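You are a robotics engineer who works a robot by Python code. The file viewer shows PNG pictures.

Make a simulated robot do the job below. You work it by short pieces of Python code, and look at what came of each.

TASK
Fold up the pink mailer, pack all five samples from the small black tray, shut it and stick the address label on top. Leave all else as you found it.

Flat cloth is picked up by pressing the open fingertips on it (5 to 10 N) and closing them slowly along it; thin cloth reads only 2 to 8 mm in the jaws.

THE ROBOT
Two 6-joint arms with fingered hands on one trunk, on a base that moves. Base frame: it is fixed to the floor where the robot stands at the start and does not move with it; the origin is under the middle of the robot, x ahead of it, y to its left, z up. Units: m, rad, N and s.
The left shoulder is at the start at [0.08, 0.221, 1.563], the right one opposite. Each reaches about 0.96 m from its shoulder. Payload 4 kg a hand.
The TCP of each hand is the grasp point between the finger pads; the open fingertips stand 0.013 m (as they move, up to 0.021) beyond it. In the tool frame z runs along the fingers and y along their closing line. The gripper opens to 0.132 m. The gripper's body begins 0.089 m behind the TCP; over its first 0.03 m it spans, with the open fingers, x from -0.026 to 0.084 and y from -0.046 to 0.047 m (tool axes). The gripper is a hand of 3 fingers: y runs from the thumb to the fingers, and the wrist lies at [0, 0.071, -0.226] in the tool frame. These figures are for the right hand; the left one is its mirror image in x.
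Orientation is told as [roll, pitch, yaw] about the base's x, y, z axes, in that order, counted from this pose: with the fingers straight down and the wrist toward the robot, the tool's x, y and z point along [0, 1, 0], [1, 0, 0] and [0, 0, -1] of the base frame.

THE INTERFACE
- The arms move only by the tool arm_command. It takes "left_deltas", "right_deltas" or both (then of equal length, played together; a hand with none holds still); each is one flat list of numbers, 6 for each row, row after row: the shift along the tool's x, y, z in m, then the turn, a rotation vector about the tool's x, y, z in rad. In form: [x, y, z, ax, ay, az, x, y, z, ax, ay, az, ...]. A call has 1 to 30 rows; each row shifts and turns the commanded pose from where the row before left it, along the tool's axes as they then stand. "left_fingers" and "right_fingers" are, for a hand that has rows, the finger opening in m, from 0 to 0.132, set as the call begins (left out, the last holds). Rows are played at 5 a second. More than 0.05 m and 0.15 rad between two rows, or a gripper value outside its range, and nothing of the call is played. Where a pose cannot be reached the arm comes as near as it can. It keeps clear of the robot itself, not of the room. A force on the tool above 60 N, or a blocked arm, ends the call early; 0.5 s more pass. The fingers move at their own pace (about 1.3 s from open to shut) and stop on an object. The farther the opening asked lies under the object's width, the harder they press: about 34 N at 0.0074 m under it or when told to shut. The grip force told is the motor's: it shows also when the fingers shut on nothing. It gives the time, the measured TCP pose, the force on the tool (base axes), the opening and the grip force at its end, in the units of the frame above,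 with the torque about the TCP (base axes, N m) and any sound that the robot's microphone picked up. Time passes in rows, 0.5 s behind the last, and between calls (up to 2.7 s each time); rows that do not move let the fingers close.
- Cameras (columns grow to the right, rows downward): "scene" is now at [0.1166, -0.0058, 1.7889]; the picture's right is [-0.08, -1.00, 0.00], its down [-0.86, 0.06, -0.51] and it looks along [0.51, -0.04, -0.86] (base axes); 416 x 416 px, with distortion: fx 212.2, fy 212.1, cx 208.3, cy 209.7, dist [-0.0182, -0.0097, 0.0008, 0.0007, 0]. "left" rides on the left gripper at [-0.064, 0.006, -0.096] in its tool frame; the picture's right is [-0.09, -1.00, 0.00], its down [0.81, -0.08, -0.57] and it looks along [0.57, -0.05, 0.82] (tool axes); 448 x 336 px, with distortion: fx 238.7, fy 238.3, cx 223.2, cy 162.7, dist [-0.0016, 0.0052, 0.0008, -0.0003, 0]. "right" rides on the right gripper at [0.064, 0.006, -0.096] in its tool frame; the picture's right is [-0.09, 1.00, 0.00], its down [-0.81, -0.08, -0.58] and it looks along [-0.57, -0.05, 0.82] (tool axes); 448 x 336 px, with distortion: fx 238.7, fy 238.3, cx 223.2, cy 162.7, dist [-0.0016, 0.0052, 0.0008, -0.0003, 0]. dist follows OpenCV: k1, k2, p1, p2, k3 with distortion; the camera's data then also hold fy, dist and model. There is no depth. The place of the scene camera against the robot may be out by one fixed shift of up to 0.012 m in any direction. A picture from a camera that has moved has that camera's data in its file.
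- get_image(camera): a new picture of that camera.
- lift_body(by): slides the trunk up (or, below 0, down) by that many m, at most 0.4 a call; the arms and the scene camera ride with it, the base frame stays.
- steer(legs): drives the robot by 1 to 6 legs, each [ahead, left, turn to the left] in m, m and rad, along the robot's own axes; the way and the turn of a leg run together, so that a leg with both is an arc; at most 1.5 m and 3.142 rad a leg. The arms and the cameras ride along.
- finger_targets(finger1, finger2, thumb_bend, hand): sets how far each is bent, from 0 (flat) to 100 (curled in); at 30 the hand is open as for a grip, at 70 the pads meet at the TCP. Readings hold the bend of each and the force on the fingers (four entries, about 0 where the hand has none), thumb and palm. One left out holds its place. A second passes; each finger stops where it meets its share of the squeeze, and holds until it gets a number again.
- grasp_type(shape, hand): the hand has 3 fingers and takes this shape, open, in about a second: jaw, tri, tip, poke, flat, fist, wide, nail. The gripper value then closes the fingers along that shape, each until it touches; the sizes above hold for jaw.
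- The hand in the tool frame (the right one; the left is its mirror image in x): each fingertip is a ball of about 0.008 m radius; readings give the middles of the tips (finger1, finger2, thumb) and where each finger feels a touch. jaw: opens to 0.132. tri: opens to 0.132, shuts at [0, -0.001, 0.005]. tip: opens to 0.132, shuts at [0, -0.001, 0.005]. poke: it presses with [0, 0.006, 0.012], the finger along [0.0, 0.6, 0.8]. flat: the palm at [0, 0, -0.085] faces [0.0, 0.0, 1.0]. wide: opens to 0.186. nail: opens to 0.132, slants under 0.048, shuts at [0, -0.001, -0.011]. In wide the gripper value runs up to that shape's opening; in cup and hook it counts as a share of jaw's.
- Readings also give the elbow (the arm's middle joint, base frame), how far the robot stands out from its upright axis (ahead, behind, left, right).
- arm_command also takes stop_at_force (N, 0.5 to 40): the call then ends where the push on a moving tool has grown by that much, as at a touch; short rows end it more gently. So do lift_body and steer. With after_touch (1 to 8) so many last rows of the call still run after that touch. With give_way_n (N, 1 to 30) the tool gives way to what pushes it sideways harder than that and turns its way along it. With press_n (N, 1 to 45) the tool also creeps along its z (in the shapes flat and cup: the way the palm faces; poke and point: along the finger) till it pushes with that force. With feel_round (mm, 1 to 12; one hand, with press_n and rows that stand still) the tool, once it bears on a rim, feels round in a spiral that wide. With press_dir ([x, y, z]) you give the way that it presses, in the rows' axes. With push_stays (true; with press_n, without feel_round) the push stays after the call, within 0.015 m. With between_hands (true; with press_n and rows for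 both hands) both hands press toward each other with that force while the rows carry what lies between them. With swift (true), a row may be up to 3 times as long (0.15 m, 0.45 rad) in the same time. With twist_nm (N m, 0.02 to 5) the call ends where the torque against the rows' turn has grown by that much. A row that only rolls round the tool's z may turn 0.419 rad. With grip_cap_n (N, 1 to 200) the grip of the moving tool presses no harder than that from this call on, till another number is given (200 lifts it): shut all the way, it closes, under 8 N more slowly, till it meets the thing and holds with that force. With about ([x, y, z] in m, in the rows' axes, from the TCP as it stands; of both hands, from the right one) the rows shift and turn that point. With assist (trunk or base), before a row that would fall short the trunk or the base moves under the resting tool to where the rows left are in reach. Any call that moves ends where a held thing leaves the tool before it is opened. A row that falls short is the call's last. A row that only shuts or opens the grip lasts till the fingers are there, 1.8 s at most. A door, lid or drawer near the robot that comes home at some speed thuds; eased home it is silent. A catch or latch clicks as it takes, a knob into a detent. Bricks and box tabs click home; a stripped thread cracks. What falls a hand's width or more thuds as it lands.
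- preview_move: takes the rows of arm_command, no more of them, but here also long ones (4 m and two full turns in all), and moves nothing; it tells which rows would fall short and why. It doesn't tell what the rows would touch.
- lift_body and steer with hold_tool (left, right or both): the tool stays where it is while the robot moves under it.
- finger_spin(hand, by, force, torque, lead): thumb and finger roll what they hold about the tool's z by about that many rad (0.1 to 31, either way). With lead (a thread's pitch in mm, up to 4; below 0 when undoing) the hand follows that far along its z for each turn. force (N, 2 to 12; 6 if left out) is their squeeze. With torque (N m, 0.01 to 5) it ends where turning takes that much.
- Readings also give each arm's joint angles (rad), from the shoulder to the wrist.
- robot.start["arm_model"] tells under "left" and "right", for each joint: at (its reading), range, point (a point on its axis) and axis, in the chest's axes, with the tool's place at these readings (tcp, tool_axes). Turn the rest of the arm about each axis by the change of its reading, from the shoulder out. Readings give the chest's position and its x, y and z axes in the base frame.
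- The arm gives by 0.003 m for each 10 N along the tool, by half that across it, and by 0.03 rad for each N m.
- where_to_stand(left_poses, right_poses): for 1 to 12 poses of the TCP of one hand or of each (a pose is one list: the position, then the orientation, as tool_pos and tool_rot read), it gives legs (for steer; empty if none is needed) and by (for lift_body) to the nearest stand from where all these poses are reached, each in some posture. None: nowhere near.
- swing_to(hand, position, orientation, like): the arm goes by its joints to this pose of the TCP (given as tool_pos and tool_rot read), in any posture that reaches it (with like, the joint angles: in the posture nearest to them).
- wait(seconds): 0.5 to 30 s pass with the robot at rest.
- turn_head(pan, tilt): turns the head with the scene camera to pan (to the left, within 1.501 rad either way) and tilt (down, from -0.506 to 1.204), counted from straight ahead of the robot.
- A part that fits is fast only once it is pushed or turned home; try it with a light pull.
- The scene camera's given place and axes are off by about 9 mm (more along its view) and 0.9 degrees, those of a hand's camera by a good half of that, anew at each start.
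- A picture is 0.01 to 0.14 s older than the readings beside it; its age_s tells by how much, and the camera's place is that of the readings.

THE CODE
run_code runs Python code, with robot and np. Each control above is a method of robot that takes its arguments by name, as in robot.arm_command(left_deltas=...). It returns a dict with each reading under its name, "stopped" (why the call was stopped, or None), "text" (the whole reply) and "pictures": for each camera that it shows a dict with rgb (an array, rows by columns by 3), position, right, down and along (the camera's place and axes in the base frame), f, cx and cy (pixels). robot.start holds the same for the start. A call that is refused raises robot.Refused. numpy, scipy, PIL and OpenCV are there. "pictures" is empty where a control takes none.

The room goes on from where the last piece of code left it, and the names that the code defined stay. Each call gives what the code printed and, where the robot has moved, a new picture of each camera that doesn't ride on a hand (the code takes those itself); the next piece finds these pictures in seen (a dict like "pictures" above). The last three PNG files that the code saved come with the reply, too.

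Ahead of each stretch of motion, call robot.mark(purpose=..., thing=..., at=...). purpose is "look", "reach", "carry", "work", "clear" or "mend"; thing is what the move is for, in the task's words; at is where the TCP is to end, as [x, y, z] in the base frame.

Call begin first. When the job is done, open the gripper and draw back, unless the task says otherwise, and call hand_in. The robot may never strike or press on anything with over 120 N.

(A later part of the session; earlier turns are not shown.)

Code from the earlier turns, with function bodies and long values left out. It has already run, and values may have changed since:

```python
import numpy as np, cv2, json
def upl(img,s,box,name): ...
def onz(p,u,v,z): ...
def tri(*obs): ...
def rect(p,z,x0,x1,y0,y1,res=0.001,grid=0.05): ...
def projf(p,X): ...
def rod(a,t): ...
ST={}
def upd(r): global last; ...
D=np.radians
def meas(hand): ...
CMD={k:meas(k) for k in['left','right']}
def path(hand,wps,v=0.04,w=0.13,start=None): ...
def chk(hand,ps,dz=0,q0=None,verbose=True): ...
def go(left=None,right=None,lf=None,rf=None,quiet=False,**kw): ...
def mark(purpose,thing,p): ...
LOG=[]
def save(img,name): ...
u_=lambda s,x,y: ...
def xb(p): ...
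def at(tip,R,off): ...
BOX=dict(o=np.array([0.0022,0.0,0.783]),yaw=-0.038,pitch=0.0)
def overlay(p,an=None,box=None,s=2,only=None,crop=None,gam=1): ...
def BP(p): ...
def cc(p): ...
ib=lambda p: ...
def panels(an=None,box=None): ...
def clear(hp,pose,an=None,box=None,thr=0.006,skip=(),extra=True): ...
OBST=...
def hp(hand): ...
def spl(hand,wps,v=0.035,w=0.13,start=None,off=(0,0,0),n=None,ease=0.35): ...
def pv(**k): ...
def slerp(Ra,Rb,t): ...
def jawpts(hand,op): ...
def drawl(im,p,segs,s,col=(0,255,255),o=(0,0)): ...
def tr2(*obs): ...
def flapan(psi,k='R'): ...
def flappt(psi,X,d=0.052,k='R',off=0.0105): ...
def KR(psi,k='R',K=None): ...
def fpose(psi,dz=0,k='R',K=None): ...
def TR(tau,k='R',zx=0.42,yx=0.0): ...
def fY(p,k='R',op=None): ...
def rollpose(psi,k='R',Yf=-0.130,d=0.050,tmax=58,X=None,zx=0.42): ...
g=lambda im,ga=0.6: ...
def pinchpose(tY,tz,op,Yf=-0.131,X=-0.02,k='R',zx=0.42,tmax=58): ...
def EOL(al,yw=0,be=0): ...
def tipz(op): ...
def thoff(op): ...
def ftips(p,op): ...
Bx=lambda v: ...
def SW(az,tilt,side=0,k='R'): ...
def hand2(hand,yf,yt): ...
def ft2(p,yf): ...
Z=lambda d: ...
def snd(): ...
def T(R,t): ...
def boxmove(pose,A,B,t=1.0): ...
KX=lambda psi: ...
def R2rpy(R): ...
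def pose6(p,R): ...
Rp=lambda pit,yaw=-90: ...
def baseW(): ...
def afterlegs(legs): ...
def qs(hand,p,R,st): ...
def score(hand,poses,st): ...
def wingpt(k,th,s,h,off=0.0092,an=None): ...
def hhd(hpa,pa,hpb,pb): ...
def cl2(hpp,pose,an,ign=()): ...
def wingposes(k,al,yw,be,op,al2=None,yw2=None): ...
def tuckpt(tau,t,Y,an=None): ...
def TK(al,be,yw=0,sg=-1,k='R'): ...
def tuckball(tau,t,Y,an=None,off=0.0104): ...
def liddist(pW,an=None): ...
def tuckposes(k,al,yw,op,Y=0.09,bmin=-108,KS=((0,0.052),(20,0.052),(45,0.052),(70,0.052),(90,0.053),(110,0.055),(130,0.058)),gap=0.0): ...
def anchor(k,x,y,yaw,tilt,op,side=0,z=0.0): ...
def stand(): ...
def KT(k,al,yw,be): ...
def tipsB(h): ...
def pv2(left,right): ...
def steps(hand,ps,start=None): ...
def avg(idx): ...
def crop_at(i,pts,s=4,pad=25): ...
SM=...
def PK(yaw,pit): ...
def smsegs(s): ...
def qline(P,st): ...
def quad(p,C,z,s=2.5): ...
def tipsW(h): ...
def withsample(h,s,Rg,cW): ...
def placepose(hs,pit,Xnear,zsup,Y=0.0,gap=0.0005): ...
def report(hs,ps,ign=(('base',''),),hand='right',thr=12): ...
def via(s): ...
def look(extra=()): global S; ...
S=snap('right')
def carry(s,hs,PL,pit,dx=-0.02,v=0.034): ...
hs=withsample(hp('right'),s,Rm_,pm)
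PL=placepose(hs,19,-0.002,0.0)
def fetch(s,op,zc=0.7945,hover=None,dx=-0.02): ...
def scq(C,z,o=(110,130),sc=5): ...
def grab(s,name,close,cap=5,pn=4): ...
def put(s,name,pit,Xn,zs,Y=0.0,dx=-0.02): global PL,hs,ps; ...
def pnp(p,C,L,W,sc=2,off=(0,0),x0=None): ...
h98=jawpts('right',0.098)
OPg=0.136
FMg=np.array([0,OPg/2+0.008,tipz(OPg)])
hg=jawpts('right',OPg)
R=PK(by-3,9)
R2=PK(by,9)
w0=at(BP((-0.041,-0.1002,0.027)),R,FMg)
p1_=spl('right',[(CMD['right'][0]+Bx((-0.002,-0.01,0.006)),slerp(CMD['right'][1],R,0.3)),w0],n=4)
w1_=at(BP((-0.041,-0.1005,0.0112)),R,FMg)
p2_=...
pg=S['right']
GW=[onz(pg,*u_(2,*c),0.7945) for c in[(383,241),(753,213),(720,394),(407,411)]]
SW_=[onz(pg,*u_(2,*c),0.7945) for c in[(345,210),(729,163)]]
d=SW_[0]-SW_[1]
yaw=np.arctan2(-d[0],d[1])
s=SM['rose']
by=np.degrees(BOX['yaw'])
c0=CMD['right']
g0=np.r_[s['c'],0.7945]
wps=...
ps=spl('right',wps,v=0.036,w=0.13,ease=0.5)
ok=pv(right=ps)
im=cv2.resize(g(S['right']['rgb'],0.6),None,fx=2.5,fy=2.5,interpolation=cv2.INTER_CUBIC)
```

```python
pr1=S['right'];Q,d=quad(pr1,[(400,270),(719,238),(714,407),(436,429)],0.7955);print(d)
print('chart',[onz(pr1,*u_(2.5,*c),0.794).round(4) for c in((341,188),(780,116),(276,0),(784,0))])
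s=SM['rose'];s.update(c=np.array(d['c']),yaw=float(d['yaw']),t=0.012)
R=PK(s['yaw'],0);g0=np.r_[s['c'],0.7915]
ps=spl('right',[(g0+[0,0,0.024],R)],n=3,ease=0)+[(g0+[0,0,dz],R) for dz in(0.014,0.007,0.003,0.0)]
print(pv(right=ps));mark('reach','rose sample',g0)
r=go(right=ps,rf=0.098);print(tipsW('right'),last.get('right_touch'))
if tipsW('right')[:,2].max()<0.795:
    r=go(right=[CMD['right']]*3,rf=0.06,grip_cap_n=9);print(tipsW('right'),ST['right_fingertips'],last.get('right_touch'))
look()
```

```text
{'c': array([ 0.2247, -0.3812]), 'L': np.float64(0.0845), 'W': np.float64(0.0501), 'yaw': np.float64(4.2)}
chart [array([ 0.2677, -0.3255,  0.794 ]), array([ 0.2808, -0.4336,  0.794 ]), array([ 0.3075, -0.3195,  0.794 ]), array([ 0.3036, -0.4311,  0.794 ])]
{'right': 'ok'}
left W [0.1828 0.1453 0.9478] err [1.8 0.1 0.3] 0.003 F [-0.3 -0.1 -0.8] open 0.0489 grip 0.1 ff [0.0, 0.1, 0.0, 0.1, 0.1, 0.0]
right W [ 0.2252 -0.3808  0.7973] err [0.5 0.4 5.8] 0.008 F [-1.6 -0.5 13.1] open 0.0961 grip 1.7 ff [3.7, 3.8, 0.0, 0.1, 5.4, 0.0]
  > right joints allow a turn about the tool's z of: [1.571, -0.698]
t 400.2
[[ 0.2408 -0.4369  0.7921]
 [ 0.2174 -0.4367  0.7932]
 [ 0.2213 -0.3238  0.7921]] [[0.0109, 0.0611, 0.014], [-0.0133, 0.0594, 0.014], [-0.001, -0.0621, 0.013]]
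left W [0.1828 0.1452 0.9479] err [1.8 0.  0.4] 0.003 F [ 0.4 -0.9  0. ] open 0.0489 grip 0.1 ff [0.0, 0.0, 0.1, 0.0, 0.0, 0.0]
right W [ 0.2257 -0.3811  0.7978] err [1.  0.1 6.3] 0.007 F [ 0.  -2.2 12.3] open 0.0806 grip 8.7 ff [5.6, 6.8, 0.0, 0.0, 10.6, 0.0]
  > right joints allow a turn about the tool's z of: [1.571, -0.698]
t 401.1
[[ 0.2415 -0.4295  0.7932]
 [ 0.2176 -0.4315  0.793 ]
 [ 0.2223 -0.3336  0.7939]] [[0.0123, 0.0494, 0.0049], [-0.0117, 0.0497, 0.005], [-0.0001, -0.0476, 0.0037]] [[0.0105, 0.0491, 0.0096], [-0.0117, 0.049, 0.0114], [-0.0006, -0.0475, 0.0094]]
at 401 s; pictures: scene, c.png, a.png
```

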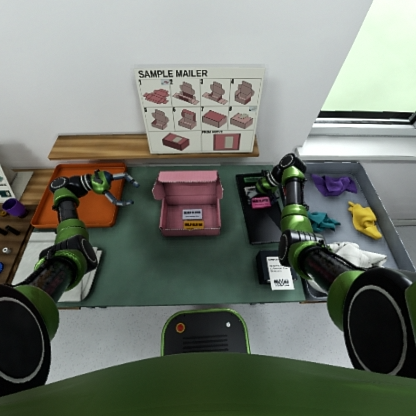

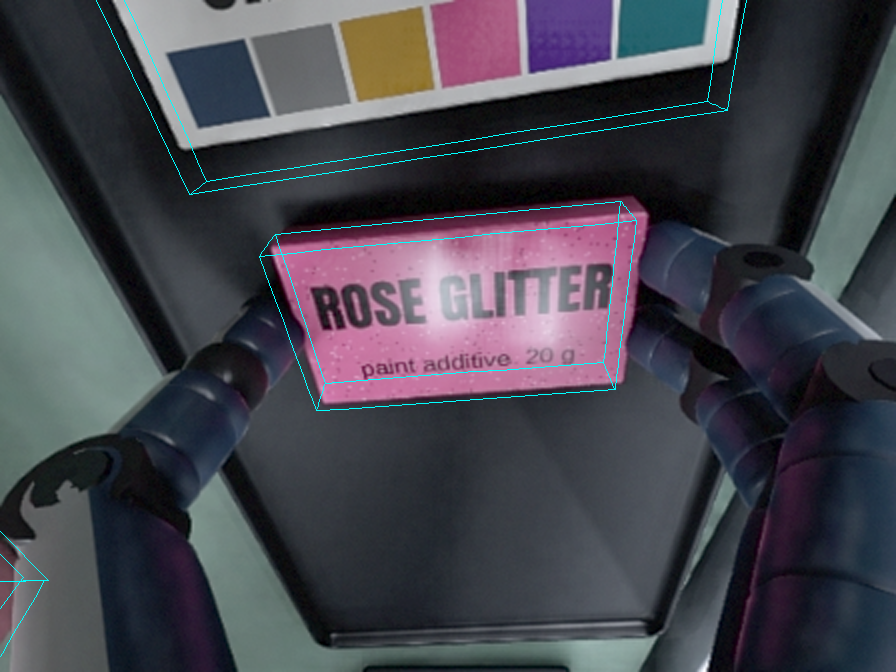

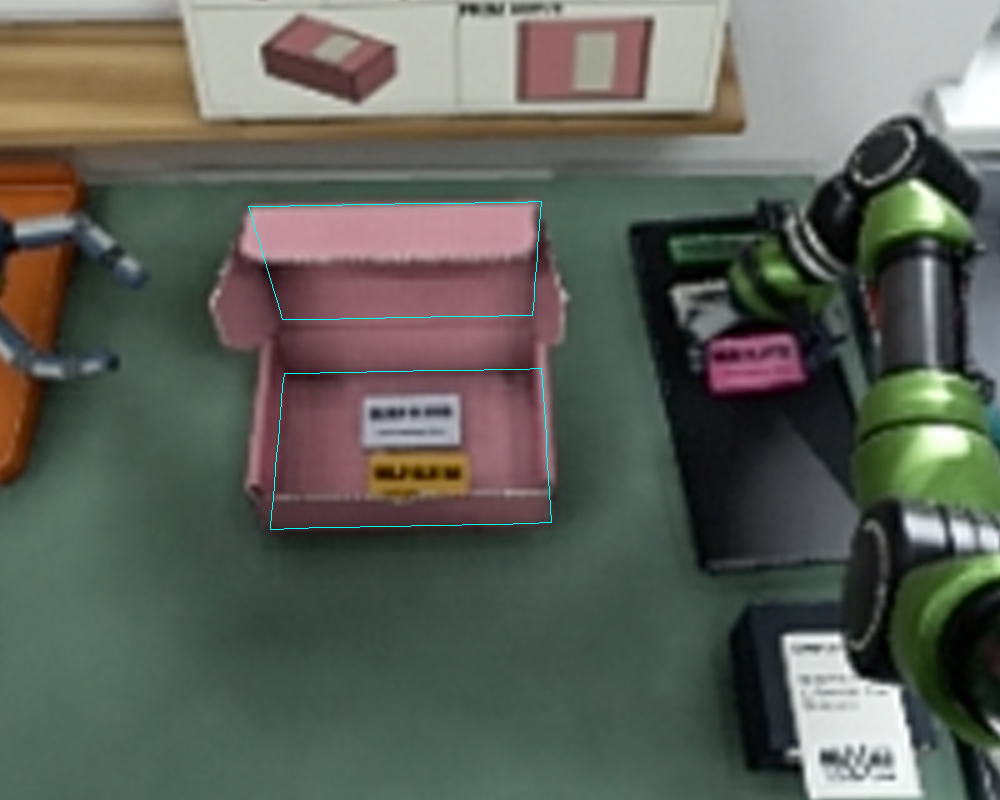

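```python
pr2=S['right']
for a,b in (((341,188),(181,150)),((780,116),(732,62)),((400,270),(271,250)),((719,238),(648,215)),((436,429),(323,403)),((714,407),(623,383))):
    X,e=tri((pr1,*u_(2.5,*a)),(pr2,*u_(2,*b)));print(X.round(4),np.round(e,4))
def carry(s,hs,PL,pit,dx=-0.02,v=0.036):
    pm,Rm_=meas('right');R=CMD['right'][1];by=np.degrees(BOX['yaw'])
    lift=[(np.r_[CMD['right'][0][:2],pm[2]+dz],R) for dz in(0.001,0.009,0.020)]
    wps=[(pm+[-0.006,0.008,0.045],PK(s['yaw'],7))]+via(s)+[(PL[0]+Bx((dx,0,0.03)),PK(by,(pit+28)/2)),(PL[0]+[0,0,0.007],PL[1]),PL]
    return lift+spl('right',wps,start=lift[-1],v=v,w=0.13,ease=0.5)
def via(s):
    by=np.degrees(BOX['yaw']);x=s['c'][0]
    w=[(np.array([0.085+0.25*(x-0.075),-0.315,0.882]),PK(by,20))]
    return w+[(BP((-0.058,-0.14,0.12)),PK(by,27)),(BP((-0.052,-0.025,0.114)),PK(by,28))]
s['t']=0.0105
def put(s,name,pit,Xn,zs,Y=0.0,dx=-0.02,run=True):
    global hs,PL,ps
    pm,Rm_=meas('right');s['c']=np.array([s['c'][0],tipsW('right')[:,1]@[0.25,0.25,0.5]]);hs=withsample(hp('right'),s,Rm_,pm)
    PL=placepose(hs,pit,Xn,zs,Y,gap=0.001);print(ib(PL[0]))
    ps=carry(s,hs,PL,pit,dx);m=report(hs,ps,thr=12);ok=pv(right=ps);print(ok)
    mc=min(cl2(hs,p_,{},ign=[('base','')])[0] for p_ in ps)
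    if run and ok['right']=='ok' and mc>7:
        mark('carry',name,PL[0]);r=go(right=ps);look();print(ib(meas('right')[0]))
put(s,'rose sample',20,0.001,0.011)
```

```text
[ 0.2674 -0.3225  0.7871] [0.0008 0.0008]
[ 0.2818 -0.4335  0.7953] [0.0009 0.0009]
[ 0.2442 -0.3359  0.7882] [0.0007 0.0007]
[ 0.2553 -0.4209  0.8021] [0.0012 0.0012]
[ 0.1927 -0.3396  0.7892] [0.0008 0.0008]
[ 0.2039 -0.4262  0.7961] [0.0016 0.0016]
[0.0212 0.0008 0.0335]
  0 [ 0.074 -0.307  0.016] (99, '') ['table/smp 5', 'tray/f1d -8']
  1 [ 0.074 -0.307  0.024] (99, '') ['tray/f1d -1']
n 21 (np.float64(0.039), 0.069)
right n 21 min margin 0.22 at 3 max step 0.17 q end [-0.41  0.19  0.    1.51  0.54 -1.14  1.81]
{'right': 'ok'}
left W [0.182  0.145  0.9458] err [ 1.1 -0.2 -1.7] 0.003 F [-1.2 -0.3  0.5] open 0.0489 grip 0.0 ff [0.1, 0.1, 0.0, 0.0, 0.0, 0.1]
right W [ 0.1781 -0.0724  0.8166] err [1.6 0.4 0.6] 0.006 F [-0.2 -0.5 -0.9] open 0.08 grip 9.1 ff [3.6, 4.4, 0.0, 0.0, 8.1, 0.0]
  > right joints allow a turn about the tool's z of: [0.873, -1.745]
t 405.9
[0.0228 0.0012 0.0341]
at 406 s; pictures: scene, c.png, a.png
```

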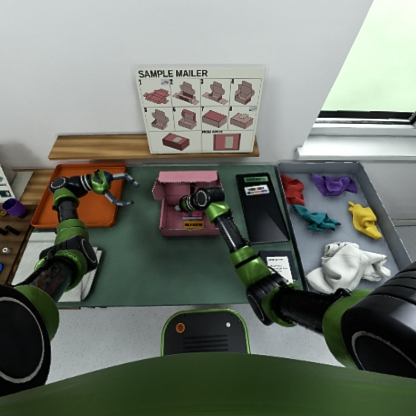

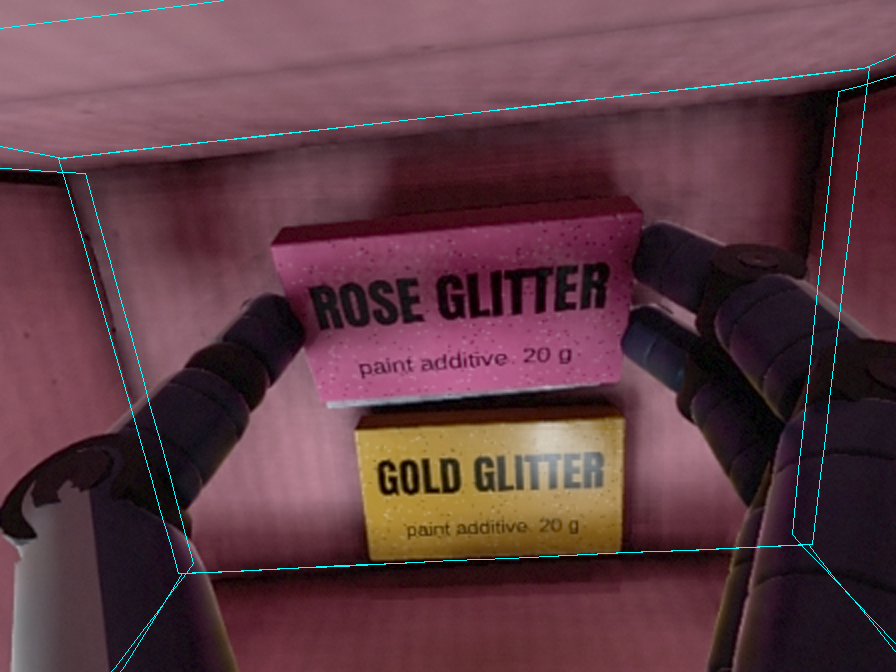

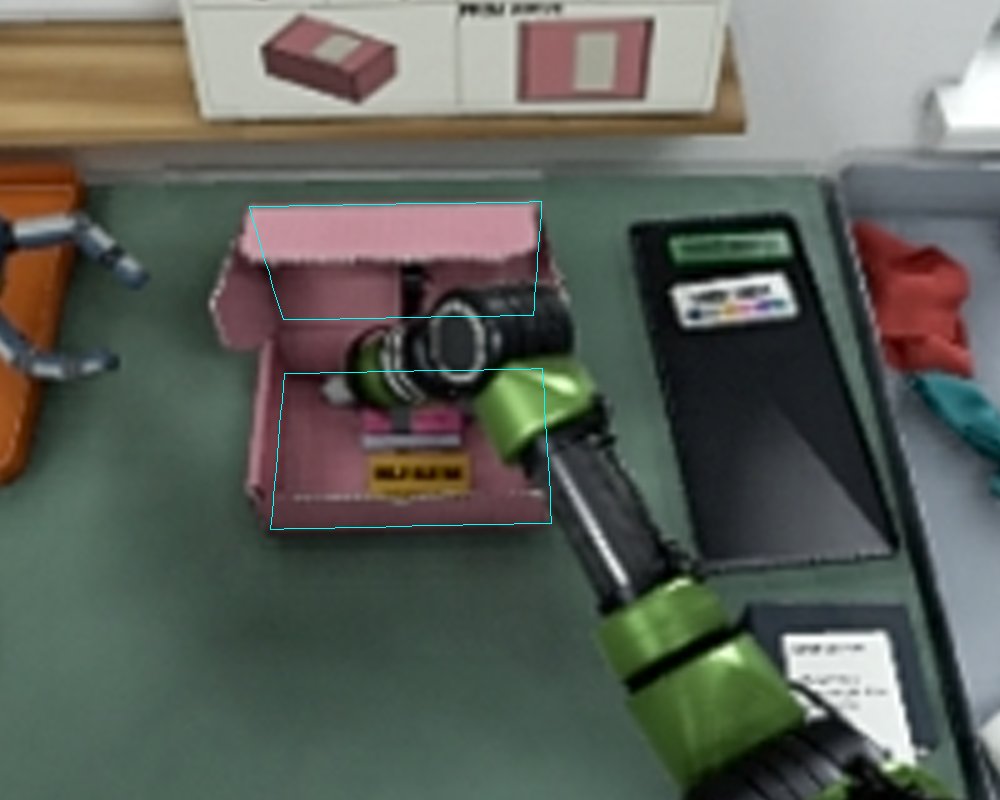

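```python
pA=cc(LOG[213]);pB=cc(LOG[219]);pC=S['scene']
a=cv2.resize(g(pA['rgb'],0.9)[60:150,230:350],None,fx=8,fy=8,interpolation=cv2.INTER_LANCZOS4)
b=cv2.resize(g(pB['rgb'],0.9)[100:190,230:350],None,fx=8,fy=8,interpolation=cv2.INTER_LANCZOS4)
save(a,'a.png');save(b,'b.png')
```

```text
at 406 s; pictures: a.png, b.png
```

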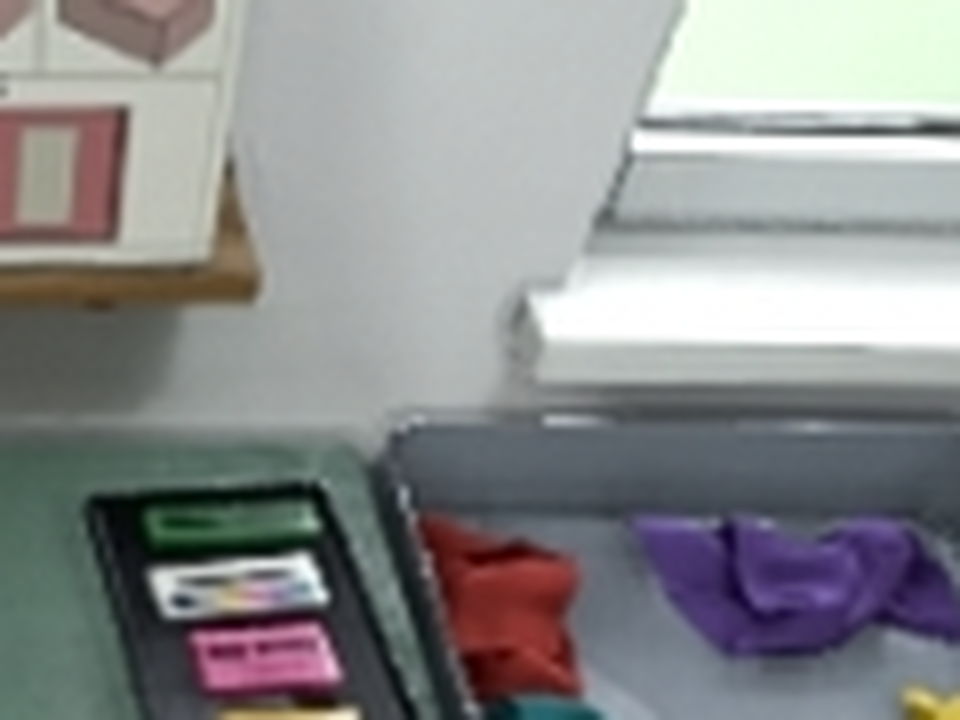

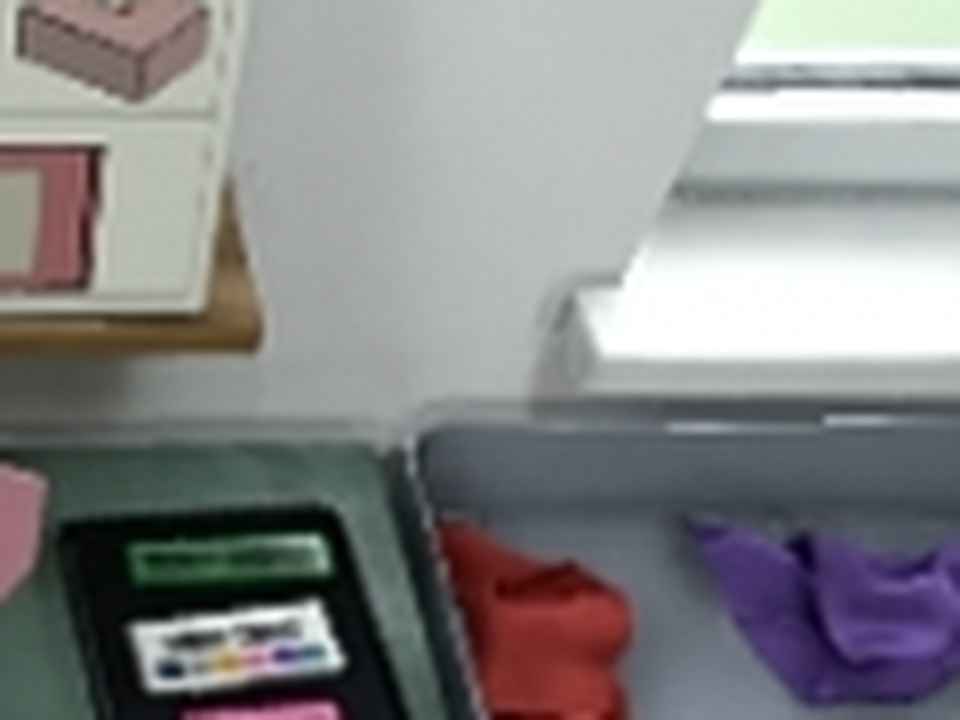

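```python
def t2(a,b):
    X,e=tri((pA,*(np.array(u_(8,*a))+(230,60))),(pB,*(np.array(u_(8,*b))+(230,100))));return X.round(3),np.round(e,3)
print('shelf front top',t2((261,268),(262,322)));print('sill front top',t2((543,342),(603,357)));print('sill at wall',t2((527,292),(576,290)));print('bin far corner',t2((395,432),(420,432)))
print('table far corner',t2((345,445),(378,452)))
```

```text
shelf front top (array([ 0.351, -0.363,  0.97 ]), array([0.001, 0.001]))
sill front top (array([ 0.425, -0.588,  0.874]), array([0.001, 0.001]))
sill at wall (array([ 0.481, -0.59 ,  0.875]), array([0.001, 0.001]))
bin far corner (array([ 0.466, -0.524,  0.78 ]), array([0., 0.]))
table far corner (array([ 0.439, -0.484,  0.79 ]), array([0.004, 0.004]))
at 406 s; pictures: none, as the robot has not moved
```

```python
pl1=cc(LOG[226]);pl2=S['left']
upl(g(pl1['rgb'],0.7),6,(310,70,448,180),'a.png');upl(g(pl2['rgb'],0.7),8,(350,10,448,110),'b.png')
print(pl1['position'],pl2['position'])
```

```text
[0.2659 0.2194 0.8908] [0.2244 0.2515 0.9192]
at 406 s; pictures: a.png, b.png
```

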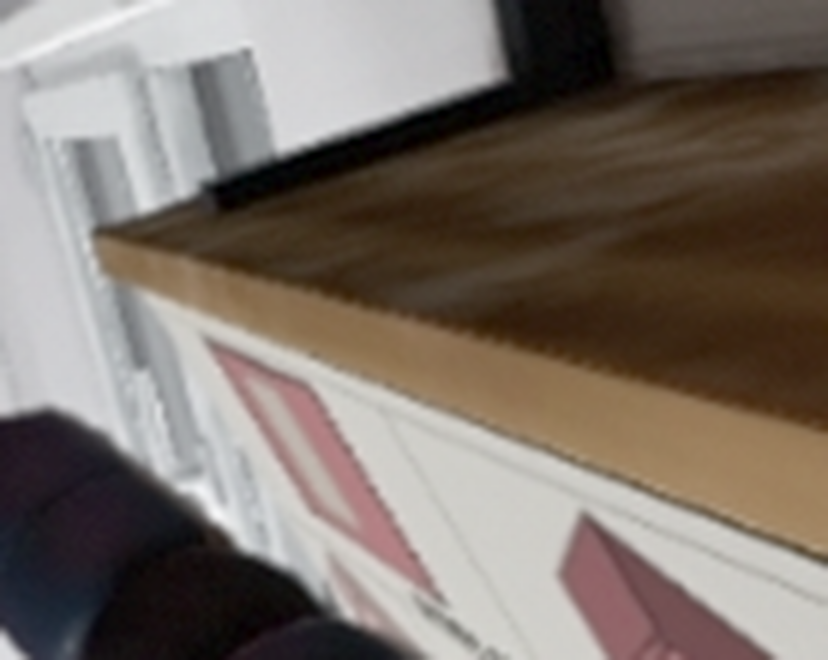

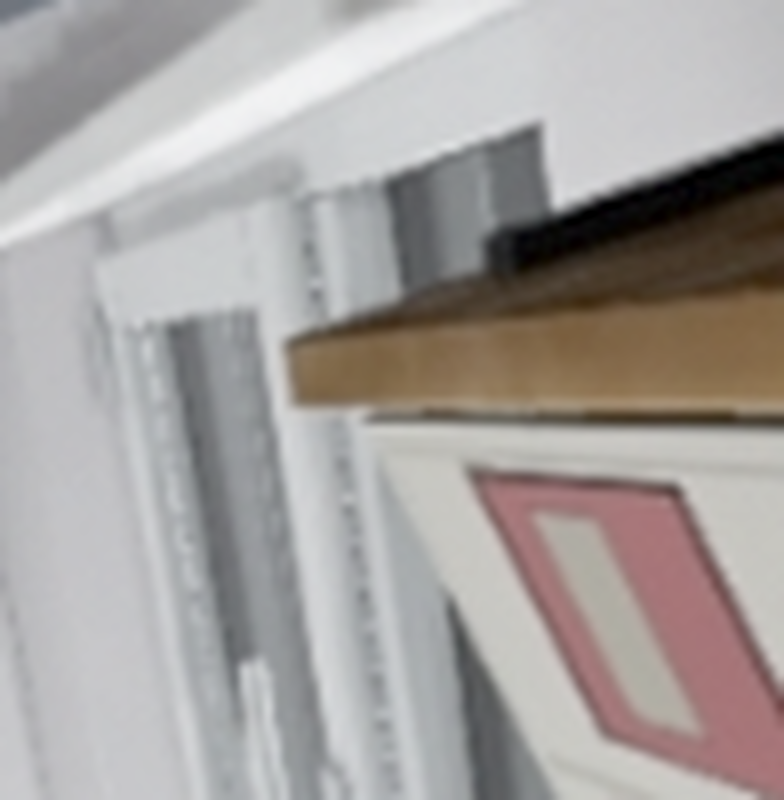

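```python
U_=lambda s_,o,x,y:tuple(np.array(u_(s_,x,y))+o)
print('top',tri((pA,*U_(8,(230,60),261,268)),(pB,*U_(8,(230,100),262,322)),(pl1,*U_(6,(310,70),105,275)),(pl2,*U_(8,(350,10),293,406))))
print('bottom',tri((pA,*U_(8,(230,60),256,303)),(pB,*U_(8,(230,100),257,352)),(pl1,*U_(6,(310,70),93,232)),(pl2,*U_(8,(350,10),286,343))))
print('card corner',tri((pA,*U_(8,(230,60),212,262)),(pB,*U_(8,(230,100),203,314)),(pl2,*U_(8,(350,10),365,420))))
```

```text
top (array([ 0.3506, -0.3624,  0.9701]), [0.0015256512371938544, 0.0013809761927390674, 0.0010536474482980547, 0.00012778820311971963])
bottom (array([ 0.3501, -0.3633,  0.9526]), [0.0038073466083684933, 0.0013267640106162752, 0.0022114352157017077, 0.0023641277669317674])
card corner (array([ 0.3556, -0.3335,  0.9732]), [0.0027625067331995875, 0.00203886383001774, 0.004010711449854437])
at 406 s; pictures: none, as the robot has not moved
```

```python
OBST.append(('shelf',(0.35,-0.363,0.951),(0.48,0.5,0.97)));OBST.append(('card',(0.355,-0.335,0.97),(0.48,0.1,1.3)));OBST.append(('wall',(0.478,-1,0),(0.6,1,2)))
SM['chart'].update(c=np.array([0.299,-0.3765]),yaw=6.9,L=0.109,W=0.05,t=0.010)
SM['rose']['c']=np.array([0.2247,-0.3812])
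out=[]
for i,box in((223,(120,0,165,85)),(226,(235,15,325,70)),(181,(262,55,382,112))):
    q=cc(LOG[i]);im=cv2.resize(g(q['rgb'],0.5)[box[1]:box[3],box[0]:box[2]],None,fx=10,fy=10,interpolation=cv2.INTER_CUBIC);out.append(im)
    for k in('rose','chart'):
        s_=SM[k];e=np.r_[s_['c']+rod([0,0,1],D(s_['yaw']))[:2,:2]@[0,s_['L']/2],0.79]
        a,b=projf(q,[e-[0,0,0.005],e+[0,0,0.005]]);print(i,k,'10 mm =',round(np.linalg.norm(a-b)*10,1),'px at',((a-box[:2])*10).round(0),((b-box[:2])*10).round(0))
save(out[0],'a.png');save(out[1],'b.png');save(out[2],'c.png')
```

```text
223 rose 10 mm = 50.6 px at [237. 942.] [287. 937.]
223 chart 10 mm = 55.4 px at [117. 540.] [172. 534.]
226 rose 10 mm = 48.3 px at [ 87. 404.] [103. 450.]
226 chart 10 mm = 52.1 px at [404. 244.] [420. 294.]
181 rose 10 mm = 39.1 px at [483. 285.] [495. 322.]
181 chart 10 mm = 39.9 px at [773. 182.] [785. 221.]
at 406 s; pictures: a.png, b.png, c.png
```

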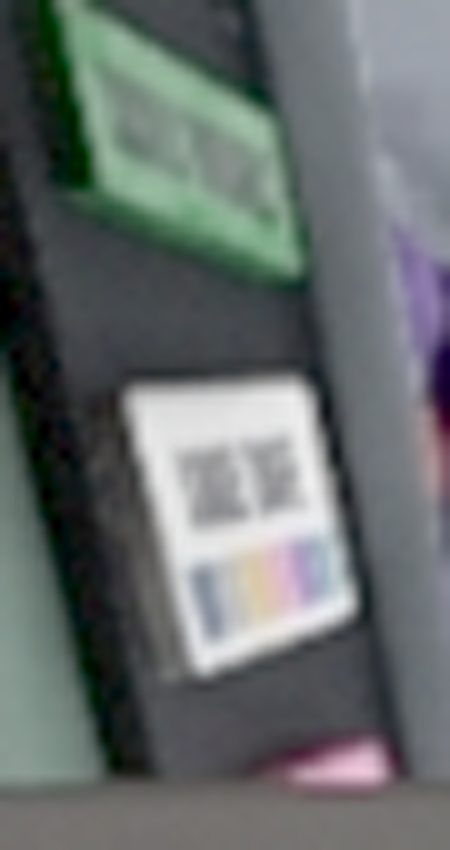

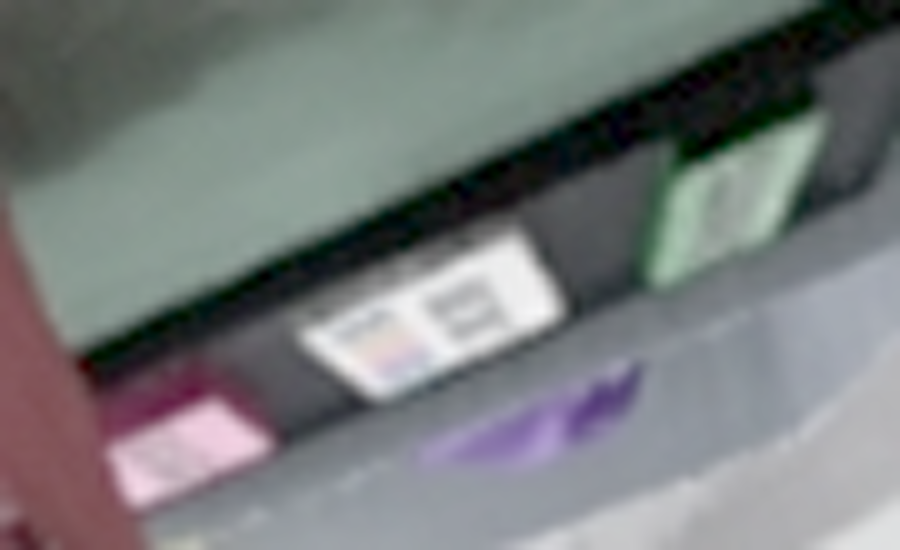

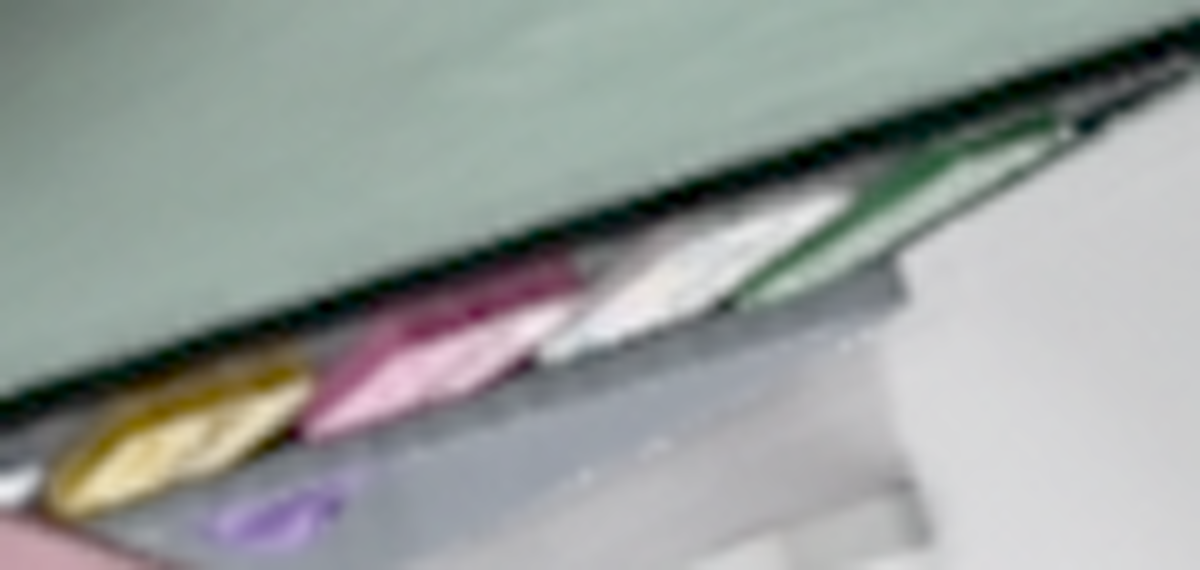

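```python
del SM['rose']
by=np.degrees(BOX['yaw']);c0=CMD['right']
hv=(np.array([0.262,-0.377,0.852]),PK(5,34))
wps=[(c0[0]+Bx((-0.02,0,0.035)),PK(by,25)),(BP((-0.05,-0.02,0.113)),PK(by,28)),(BP((-0.058,-0.14,0.116)),PK(by,29)),(np.array([0.14,-0.325,0.885]),PK(by+2,31)),hv]
ps=[c0]+spl('right',wps,v=0.038,w=0.13,ease=0.5)
h12=jawpts('right',0.12)
m=report(h12,ps,thr=14);ok=pv(right=ps);print(ok,clear(h12,hv,thr=0.08,skip=list(panels())))
if ok['right']=='ok' and min(cl2(h12,p_,{},ign=[('base','')])[0] for p_ in ps)>7:
    mark('reach','shade chart sample',hv[0]);r=go(right=ps,rf=0.12);look()
    im=cv2.resize(g(S['right']['rgb'],0.5),None,fx=2.5,fy=2.5,interpolation=cv2.INTER_CUBIC)
    save(im,'c.png')
```

```text
0 [0.021 0.001 0.033] (12.1, 'lid/cam') []
n 18 (np.float64(0.04), 0.046)
right n 18 min margin 0.43 at 8 max step 0.13 q end [ 0.3   0.25  0.    1.47  0.86 -1.49  1.02]
{'right': 'ok'} ['table/f2d 53', 'tray/f2d 38', 'shelf/cam 75']
left W [0.183  0.144  0.9463] err [ 2.1 -1.1 -1.2] 0.002 F [0.2 0.6 0.4] open 0.0489 grip 0.0 ff [0.1, 0.0, 0.0, 0.0, 0.1, 0.1]
right W [ 0.2623 -0.3764  0.8533] err [0.3 0.6 1.3] 0.003 F [ 0.1 -0.4  0. ] open 0.1198 grip 0.2 ff [0.0, 0.0, 0.0, 0.0, 0.1, 0.0]
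  > right joints allow a turn about the tool's z of: [1.571, -4.189]
t 411.7
at 412 s; pictures: scene, a.png, c.png
```

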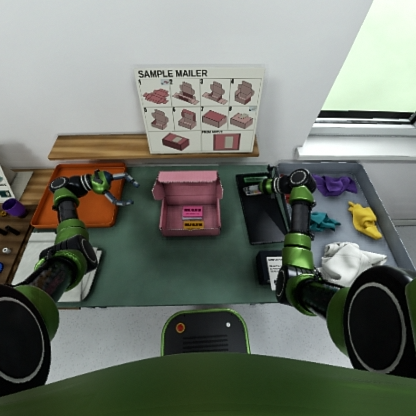

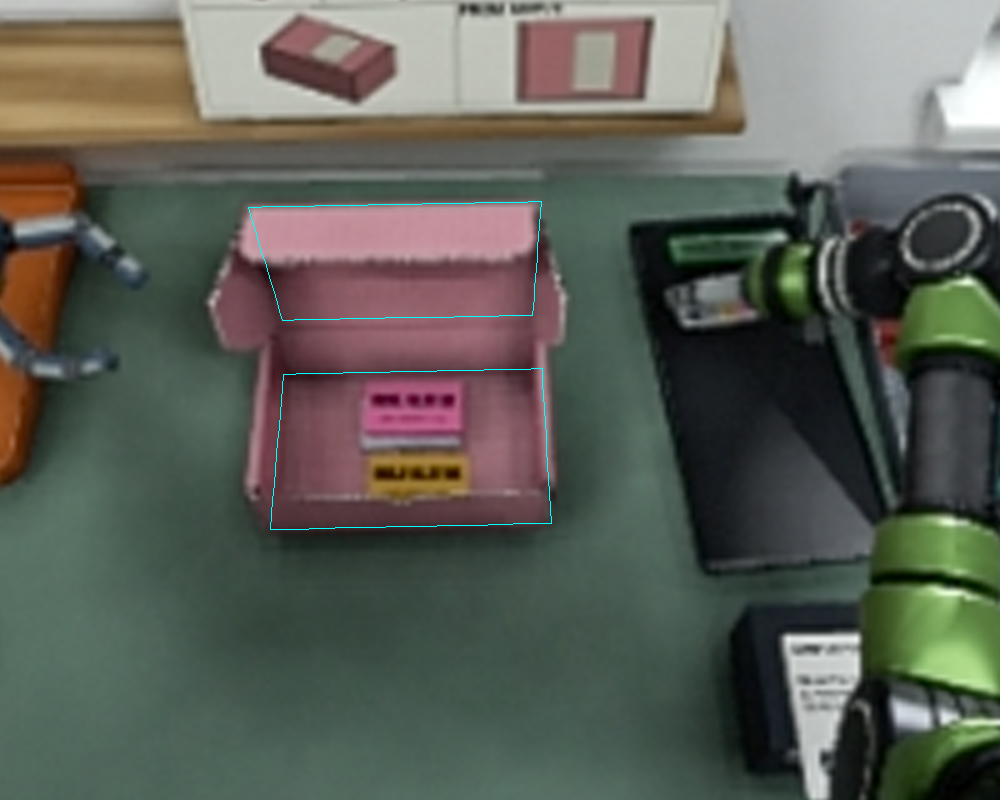

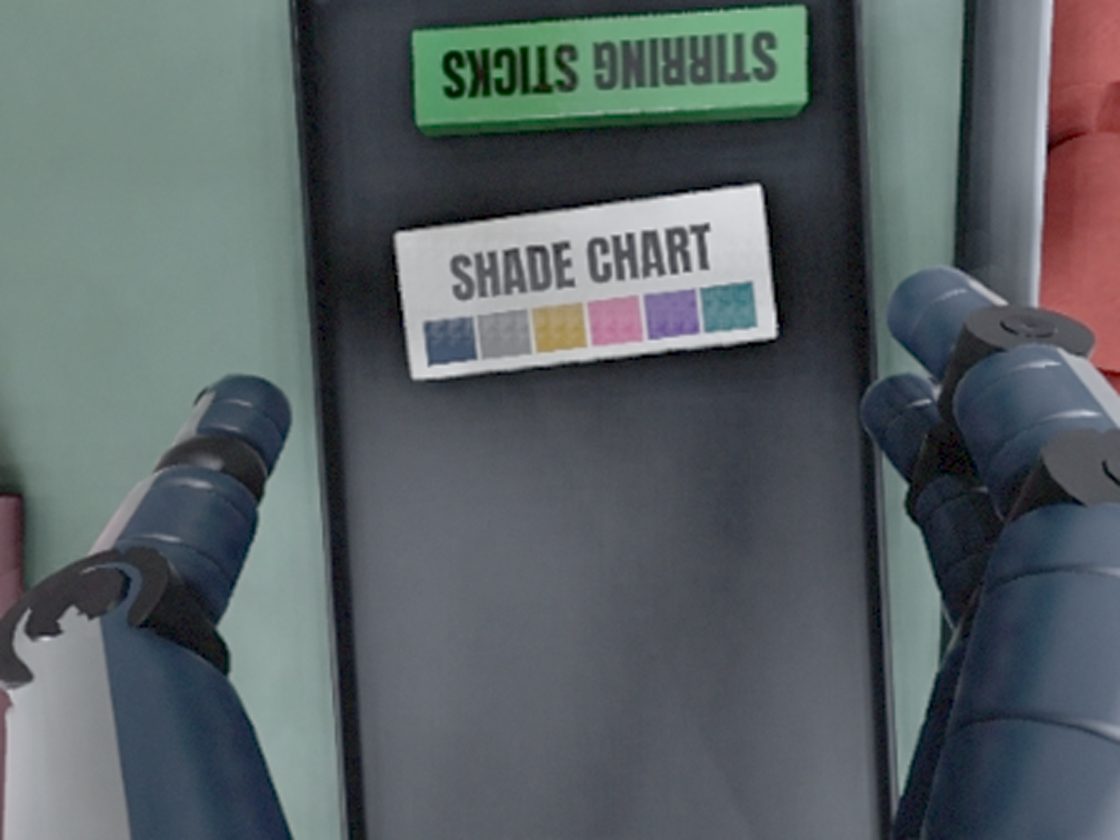

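```python
pc=S['right'];print(pc['position'])
CC=[(395,232),(761,184),(777,337),(413,380)];CG=[(413,31),(806,5),(808,104),(418,126)]
for z in(0.792,0.795):print('chart',z,quad(pc,CC,z)[1])
for z in(0.794,0.798):
    Q,d=quad(pc,CG,z);print('green',z,d,Q.round(4)[:,:2].tolist())
    for t in(0.010,0.012,0.015):print('   ',t,(projf(pc,[Q[3]-[0,0,t],Q[2]-[0,0,t]])*2.5+.75).round(0).tolist())
for a,b in (((341,188),CC[3]),((780,116),CC[2])):print(tri((pr1,*u_(2.5,*a)),(pc,*u_(2.5,*b))))
im=rect(pc,0.793,0.2,0.39,-0.48,-0.28,res=0.0002,grid=0.01)
save(g(im,0.4),'a.png')
upl(g(pc['rgb'],0.4),8,(290,0,370,90),'b.png')
```

```text
[ 0.2653 -0.382   0.9709]
chart 0.792 {'c': array([ 0.2979, -0.3768]), 'L': np.float64(0.1095), 'W': np.float64(0.0451), 'yaw': np.float64(6.8)}
chart 0.795 {'c': array([ 0.2973, -0.3768]), 'L': np.float64(0.1077), 'W': np.float64(0.0444), 'yaw': np.float64(6.8)}
green 0.794 {'c': array([ 0.3606, -0.3834]), 'L': np.float64(0.1138), 'W': np.float64(0.028), 'yaw': np.float64(1.7)} [[0.3729, -0.3258], [0.3763, -0.4398], [0.3484, -0.4409], [0.3449, -0.3273]]
    0.01 [[428.0, 140.0], [796.0, 120.0]]
    0.012 [[429.0, 143.0], [794.0, 123.0]]
    0.015 [[432.0, 147.0], [791.0, 127.0]]
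green 0.798 {'c': array([ 0.3585, -0.3834]), 'L': np.float64(0.1113), 'W': np.float64(0.0274), 'yaw': np.float64(1.7)} [[0.3705, -0.3271], [0.3738, -0.4385], [0.3465, -0.4395], [0.3431, -0.3285]]
    0.01 [[428.0, 140.0], [796.0, 120.0]]
    0.012 [[430.0, 143.0], [794.0, 123.0]]
    0.015 [[432.0, 147.0], [791.0, 128.0]]
(array([ 0.2687, -0.328 ,  0.8007]), [5.2426136646225126e-05, 5.242613664630838e-05])
(array([ 0.2812, -0.4313,  0.8009]), [0.0001553776021799187, 0.0001553776021797517])
at 412 s; pictures: a.png, b.png
```

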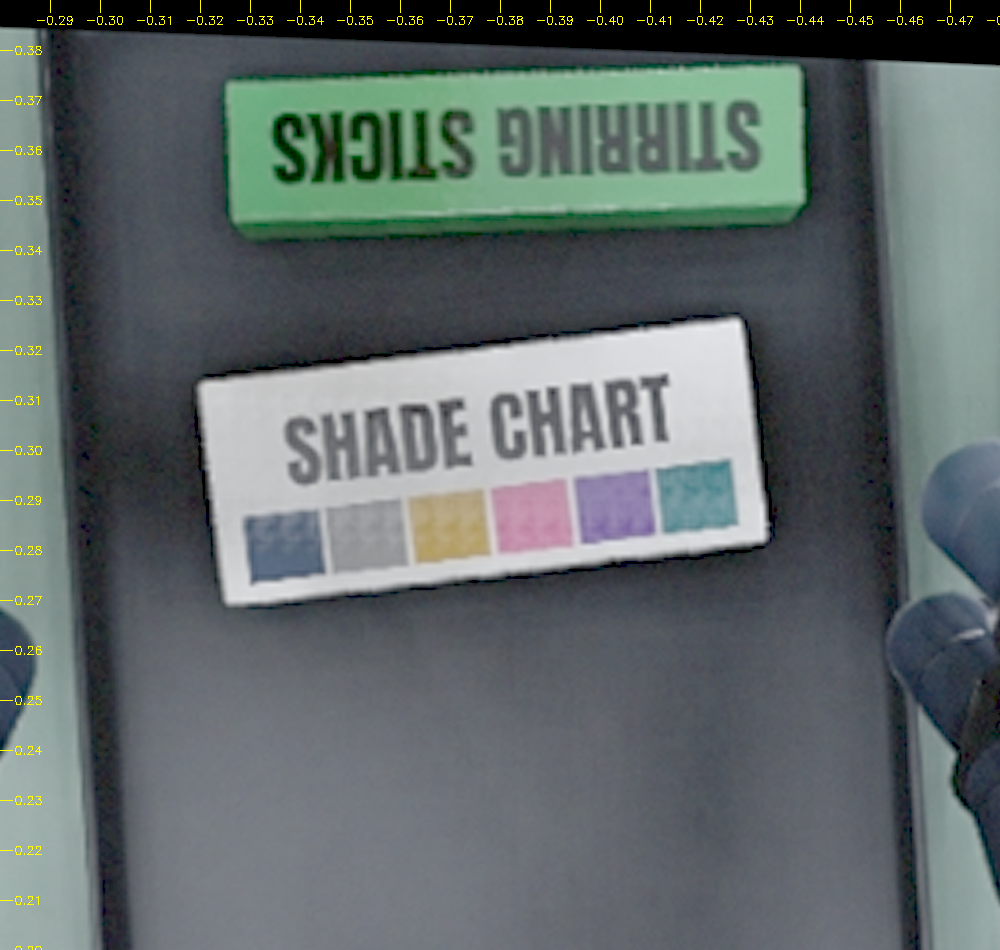

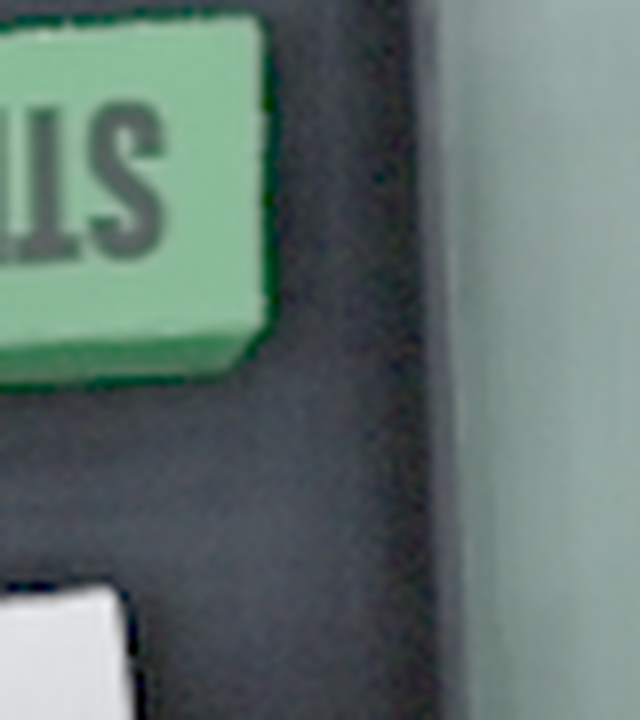

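```python
ZF=0.7835
SM['chart'].update(c=np.array([0.2979,-0.3768]),yaw=6.8,L=0.110,W=0.045,t=0.009);SM['green'].update(c=np.array([0.361,-0.3834]),yaw=1.7,L=0.115,W=0.028,t=0.010)
s=SM['chart'];R=PK(s['yaw'],0);g0=np.r_[s['c']+[0,0.0003],0.7935];h118=jawpts('right',0.118)
ps=spl('right',[(g0+[-0.012,0,0.032],PK(s['yaw'],17)),(g0+[-0.002,0,0.019],PK(s['yaw'],5))],v=0.02,w=0.13,ease=0.2)+[(g0+[0,0,dz],PK(s['yaw'],p_)) for dz,p_ in((0.012,1),(0.006,0),(0.002,0),(0,0))]
for i,p_ in enumerate(ps):print(i,p_[0].round(3),[c for c in clear(h118,p_,thr=0.03,skip=list(panels())) if not c.startswith(('table','tray'))])
chk('right',ps);ok=pv(right=ps);print(ok,steps('right',ps))
if ok['right']=='ok':
    mark('reach','shade chart sample',g0);r=go(right=ps,rf=0.118);print(tipsW('right'),last.get('right_touch'));look()
    im=cv2.resize(g(S['right']['rgb'],0.5),None,fx=2.5,fy=2.5,interpolation=cv2.INTER_CUBIC);save(im,'b.png')
```

```text
0 [ 0.271 -0.377  0.843] []
1 [ 0.279 -0.377  0.833] []
2 [ 0.287 -0.376  0.825] ['shelf/cam 13']
3 [ 0.292 -0.376  0.818] ['shelf/cam 4']
4 [ 0.296 -0.376  0.813] ['shelf/cam 6']
5 [ 0.298 -0.376  0.806] ['shelf/cam 9']
6 [ 0.298 -0.376  0.8  ] ['shelf/wrist 11']
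7 [ 0.298 -0.376  0.796] ['shelf/wrist 11']
8 [ 0.298 -0.376  0.794] ['shelf/wrist 12']
right n 9 min margin -9.00 at 7 max step 0.25 q end [ 0.21  0.91  0.    0.3   0.67 -1.48  1.11]
{'right': 'ok'} (np.float64(0.013), 0.111)
left W [0.182  0.1447 0.9467] err [ 1.  -0.4 -0.8] 0.003 F [0.4 0.4 0.2] open 0.0489 grip 0.0 ff [0.0, 0.0, 0.0, 0.1, 0.1, 0.0]
right W [ 0.2996 -0.376   0.795 ] err [1.7 0.5 1.5] 0.007 F [-0.9  1.1  6.4] open 0.1175 grip 0.1 ff [2.1, 2.2, 0.0, 0.0, 1.8, 0.0]
  > right joints allow a turn about the tool's z of: [1.571, 0.0]
t 413.7
[[ 0.3194 -0.4412  0.7901]
 [ 0.2958 -0.4448  0.7903]
 [ 0.2918 -0.309   0.7912]] [[0.0117, 0.0717, 0.0127], [-0.0123, 0.0721, 0.0131], [0.0, -0.0678, 0.0119]]
at 414 s; pictures: scene, c.png, a.png, b.png
```

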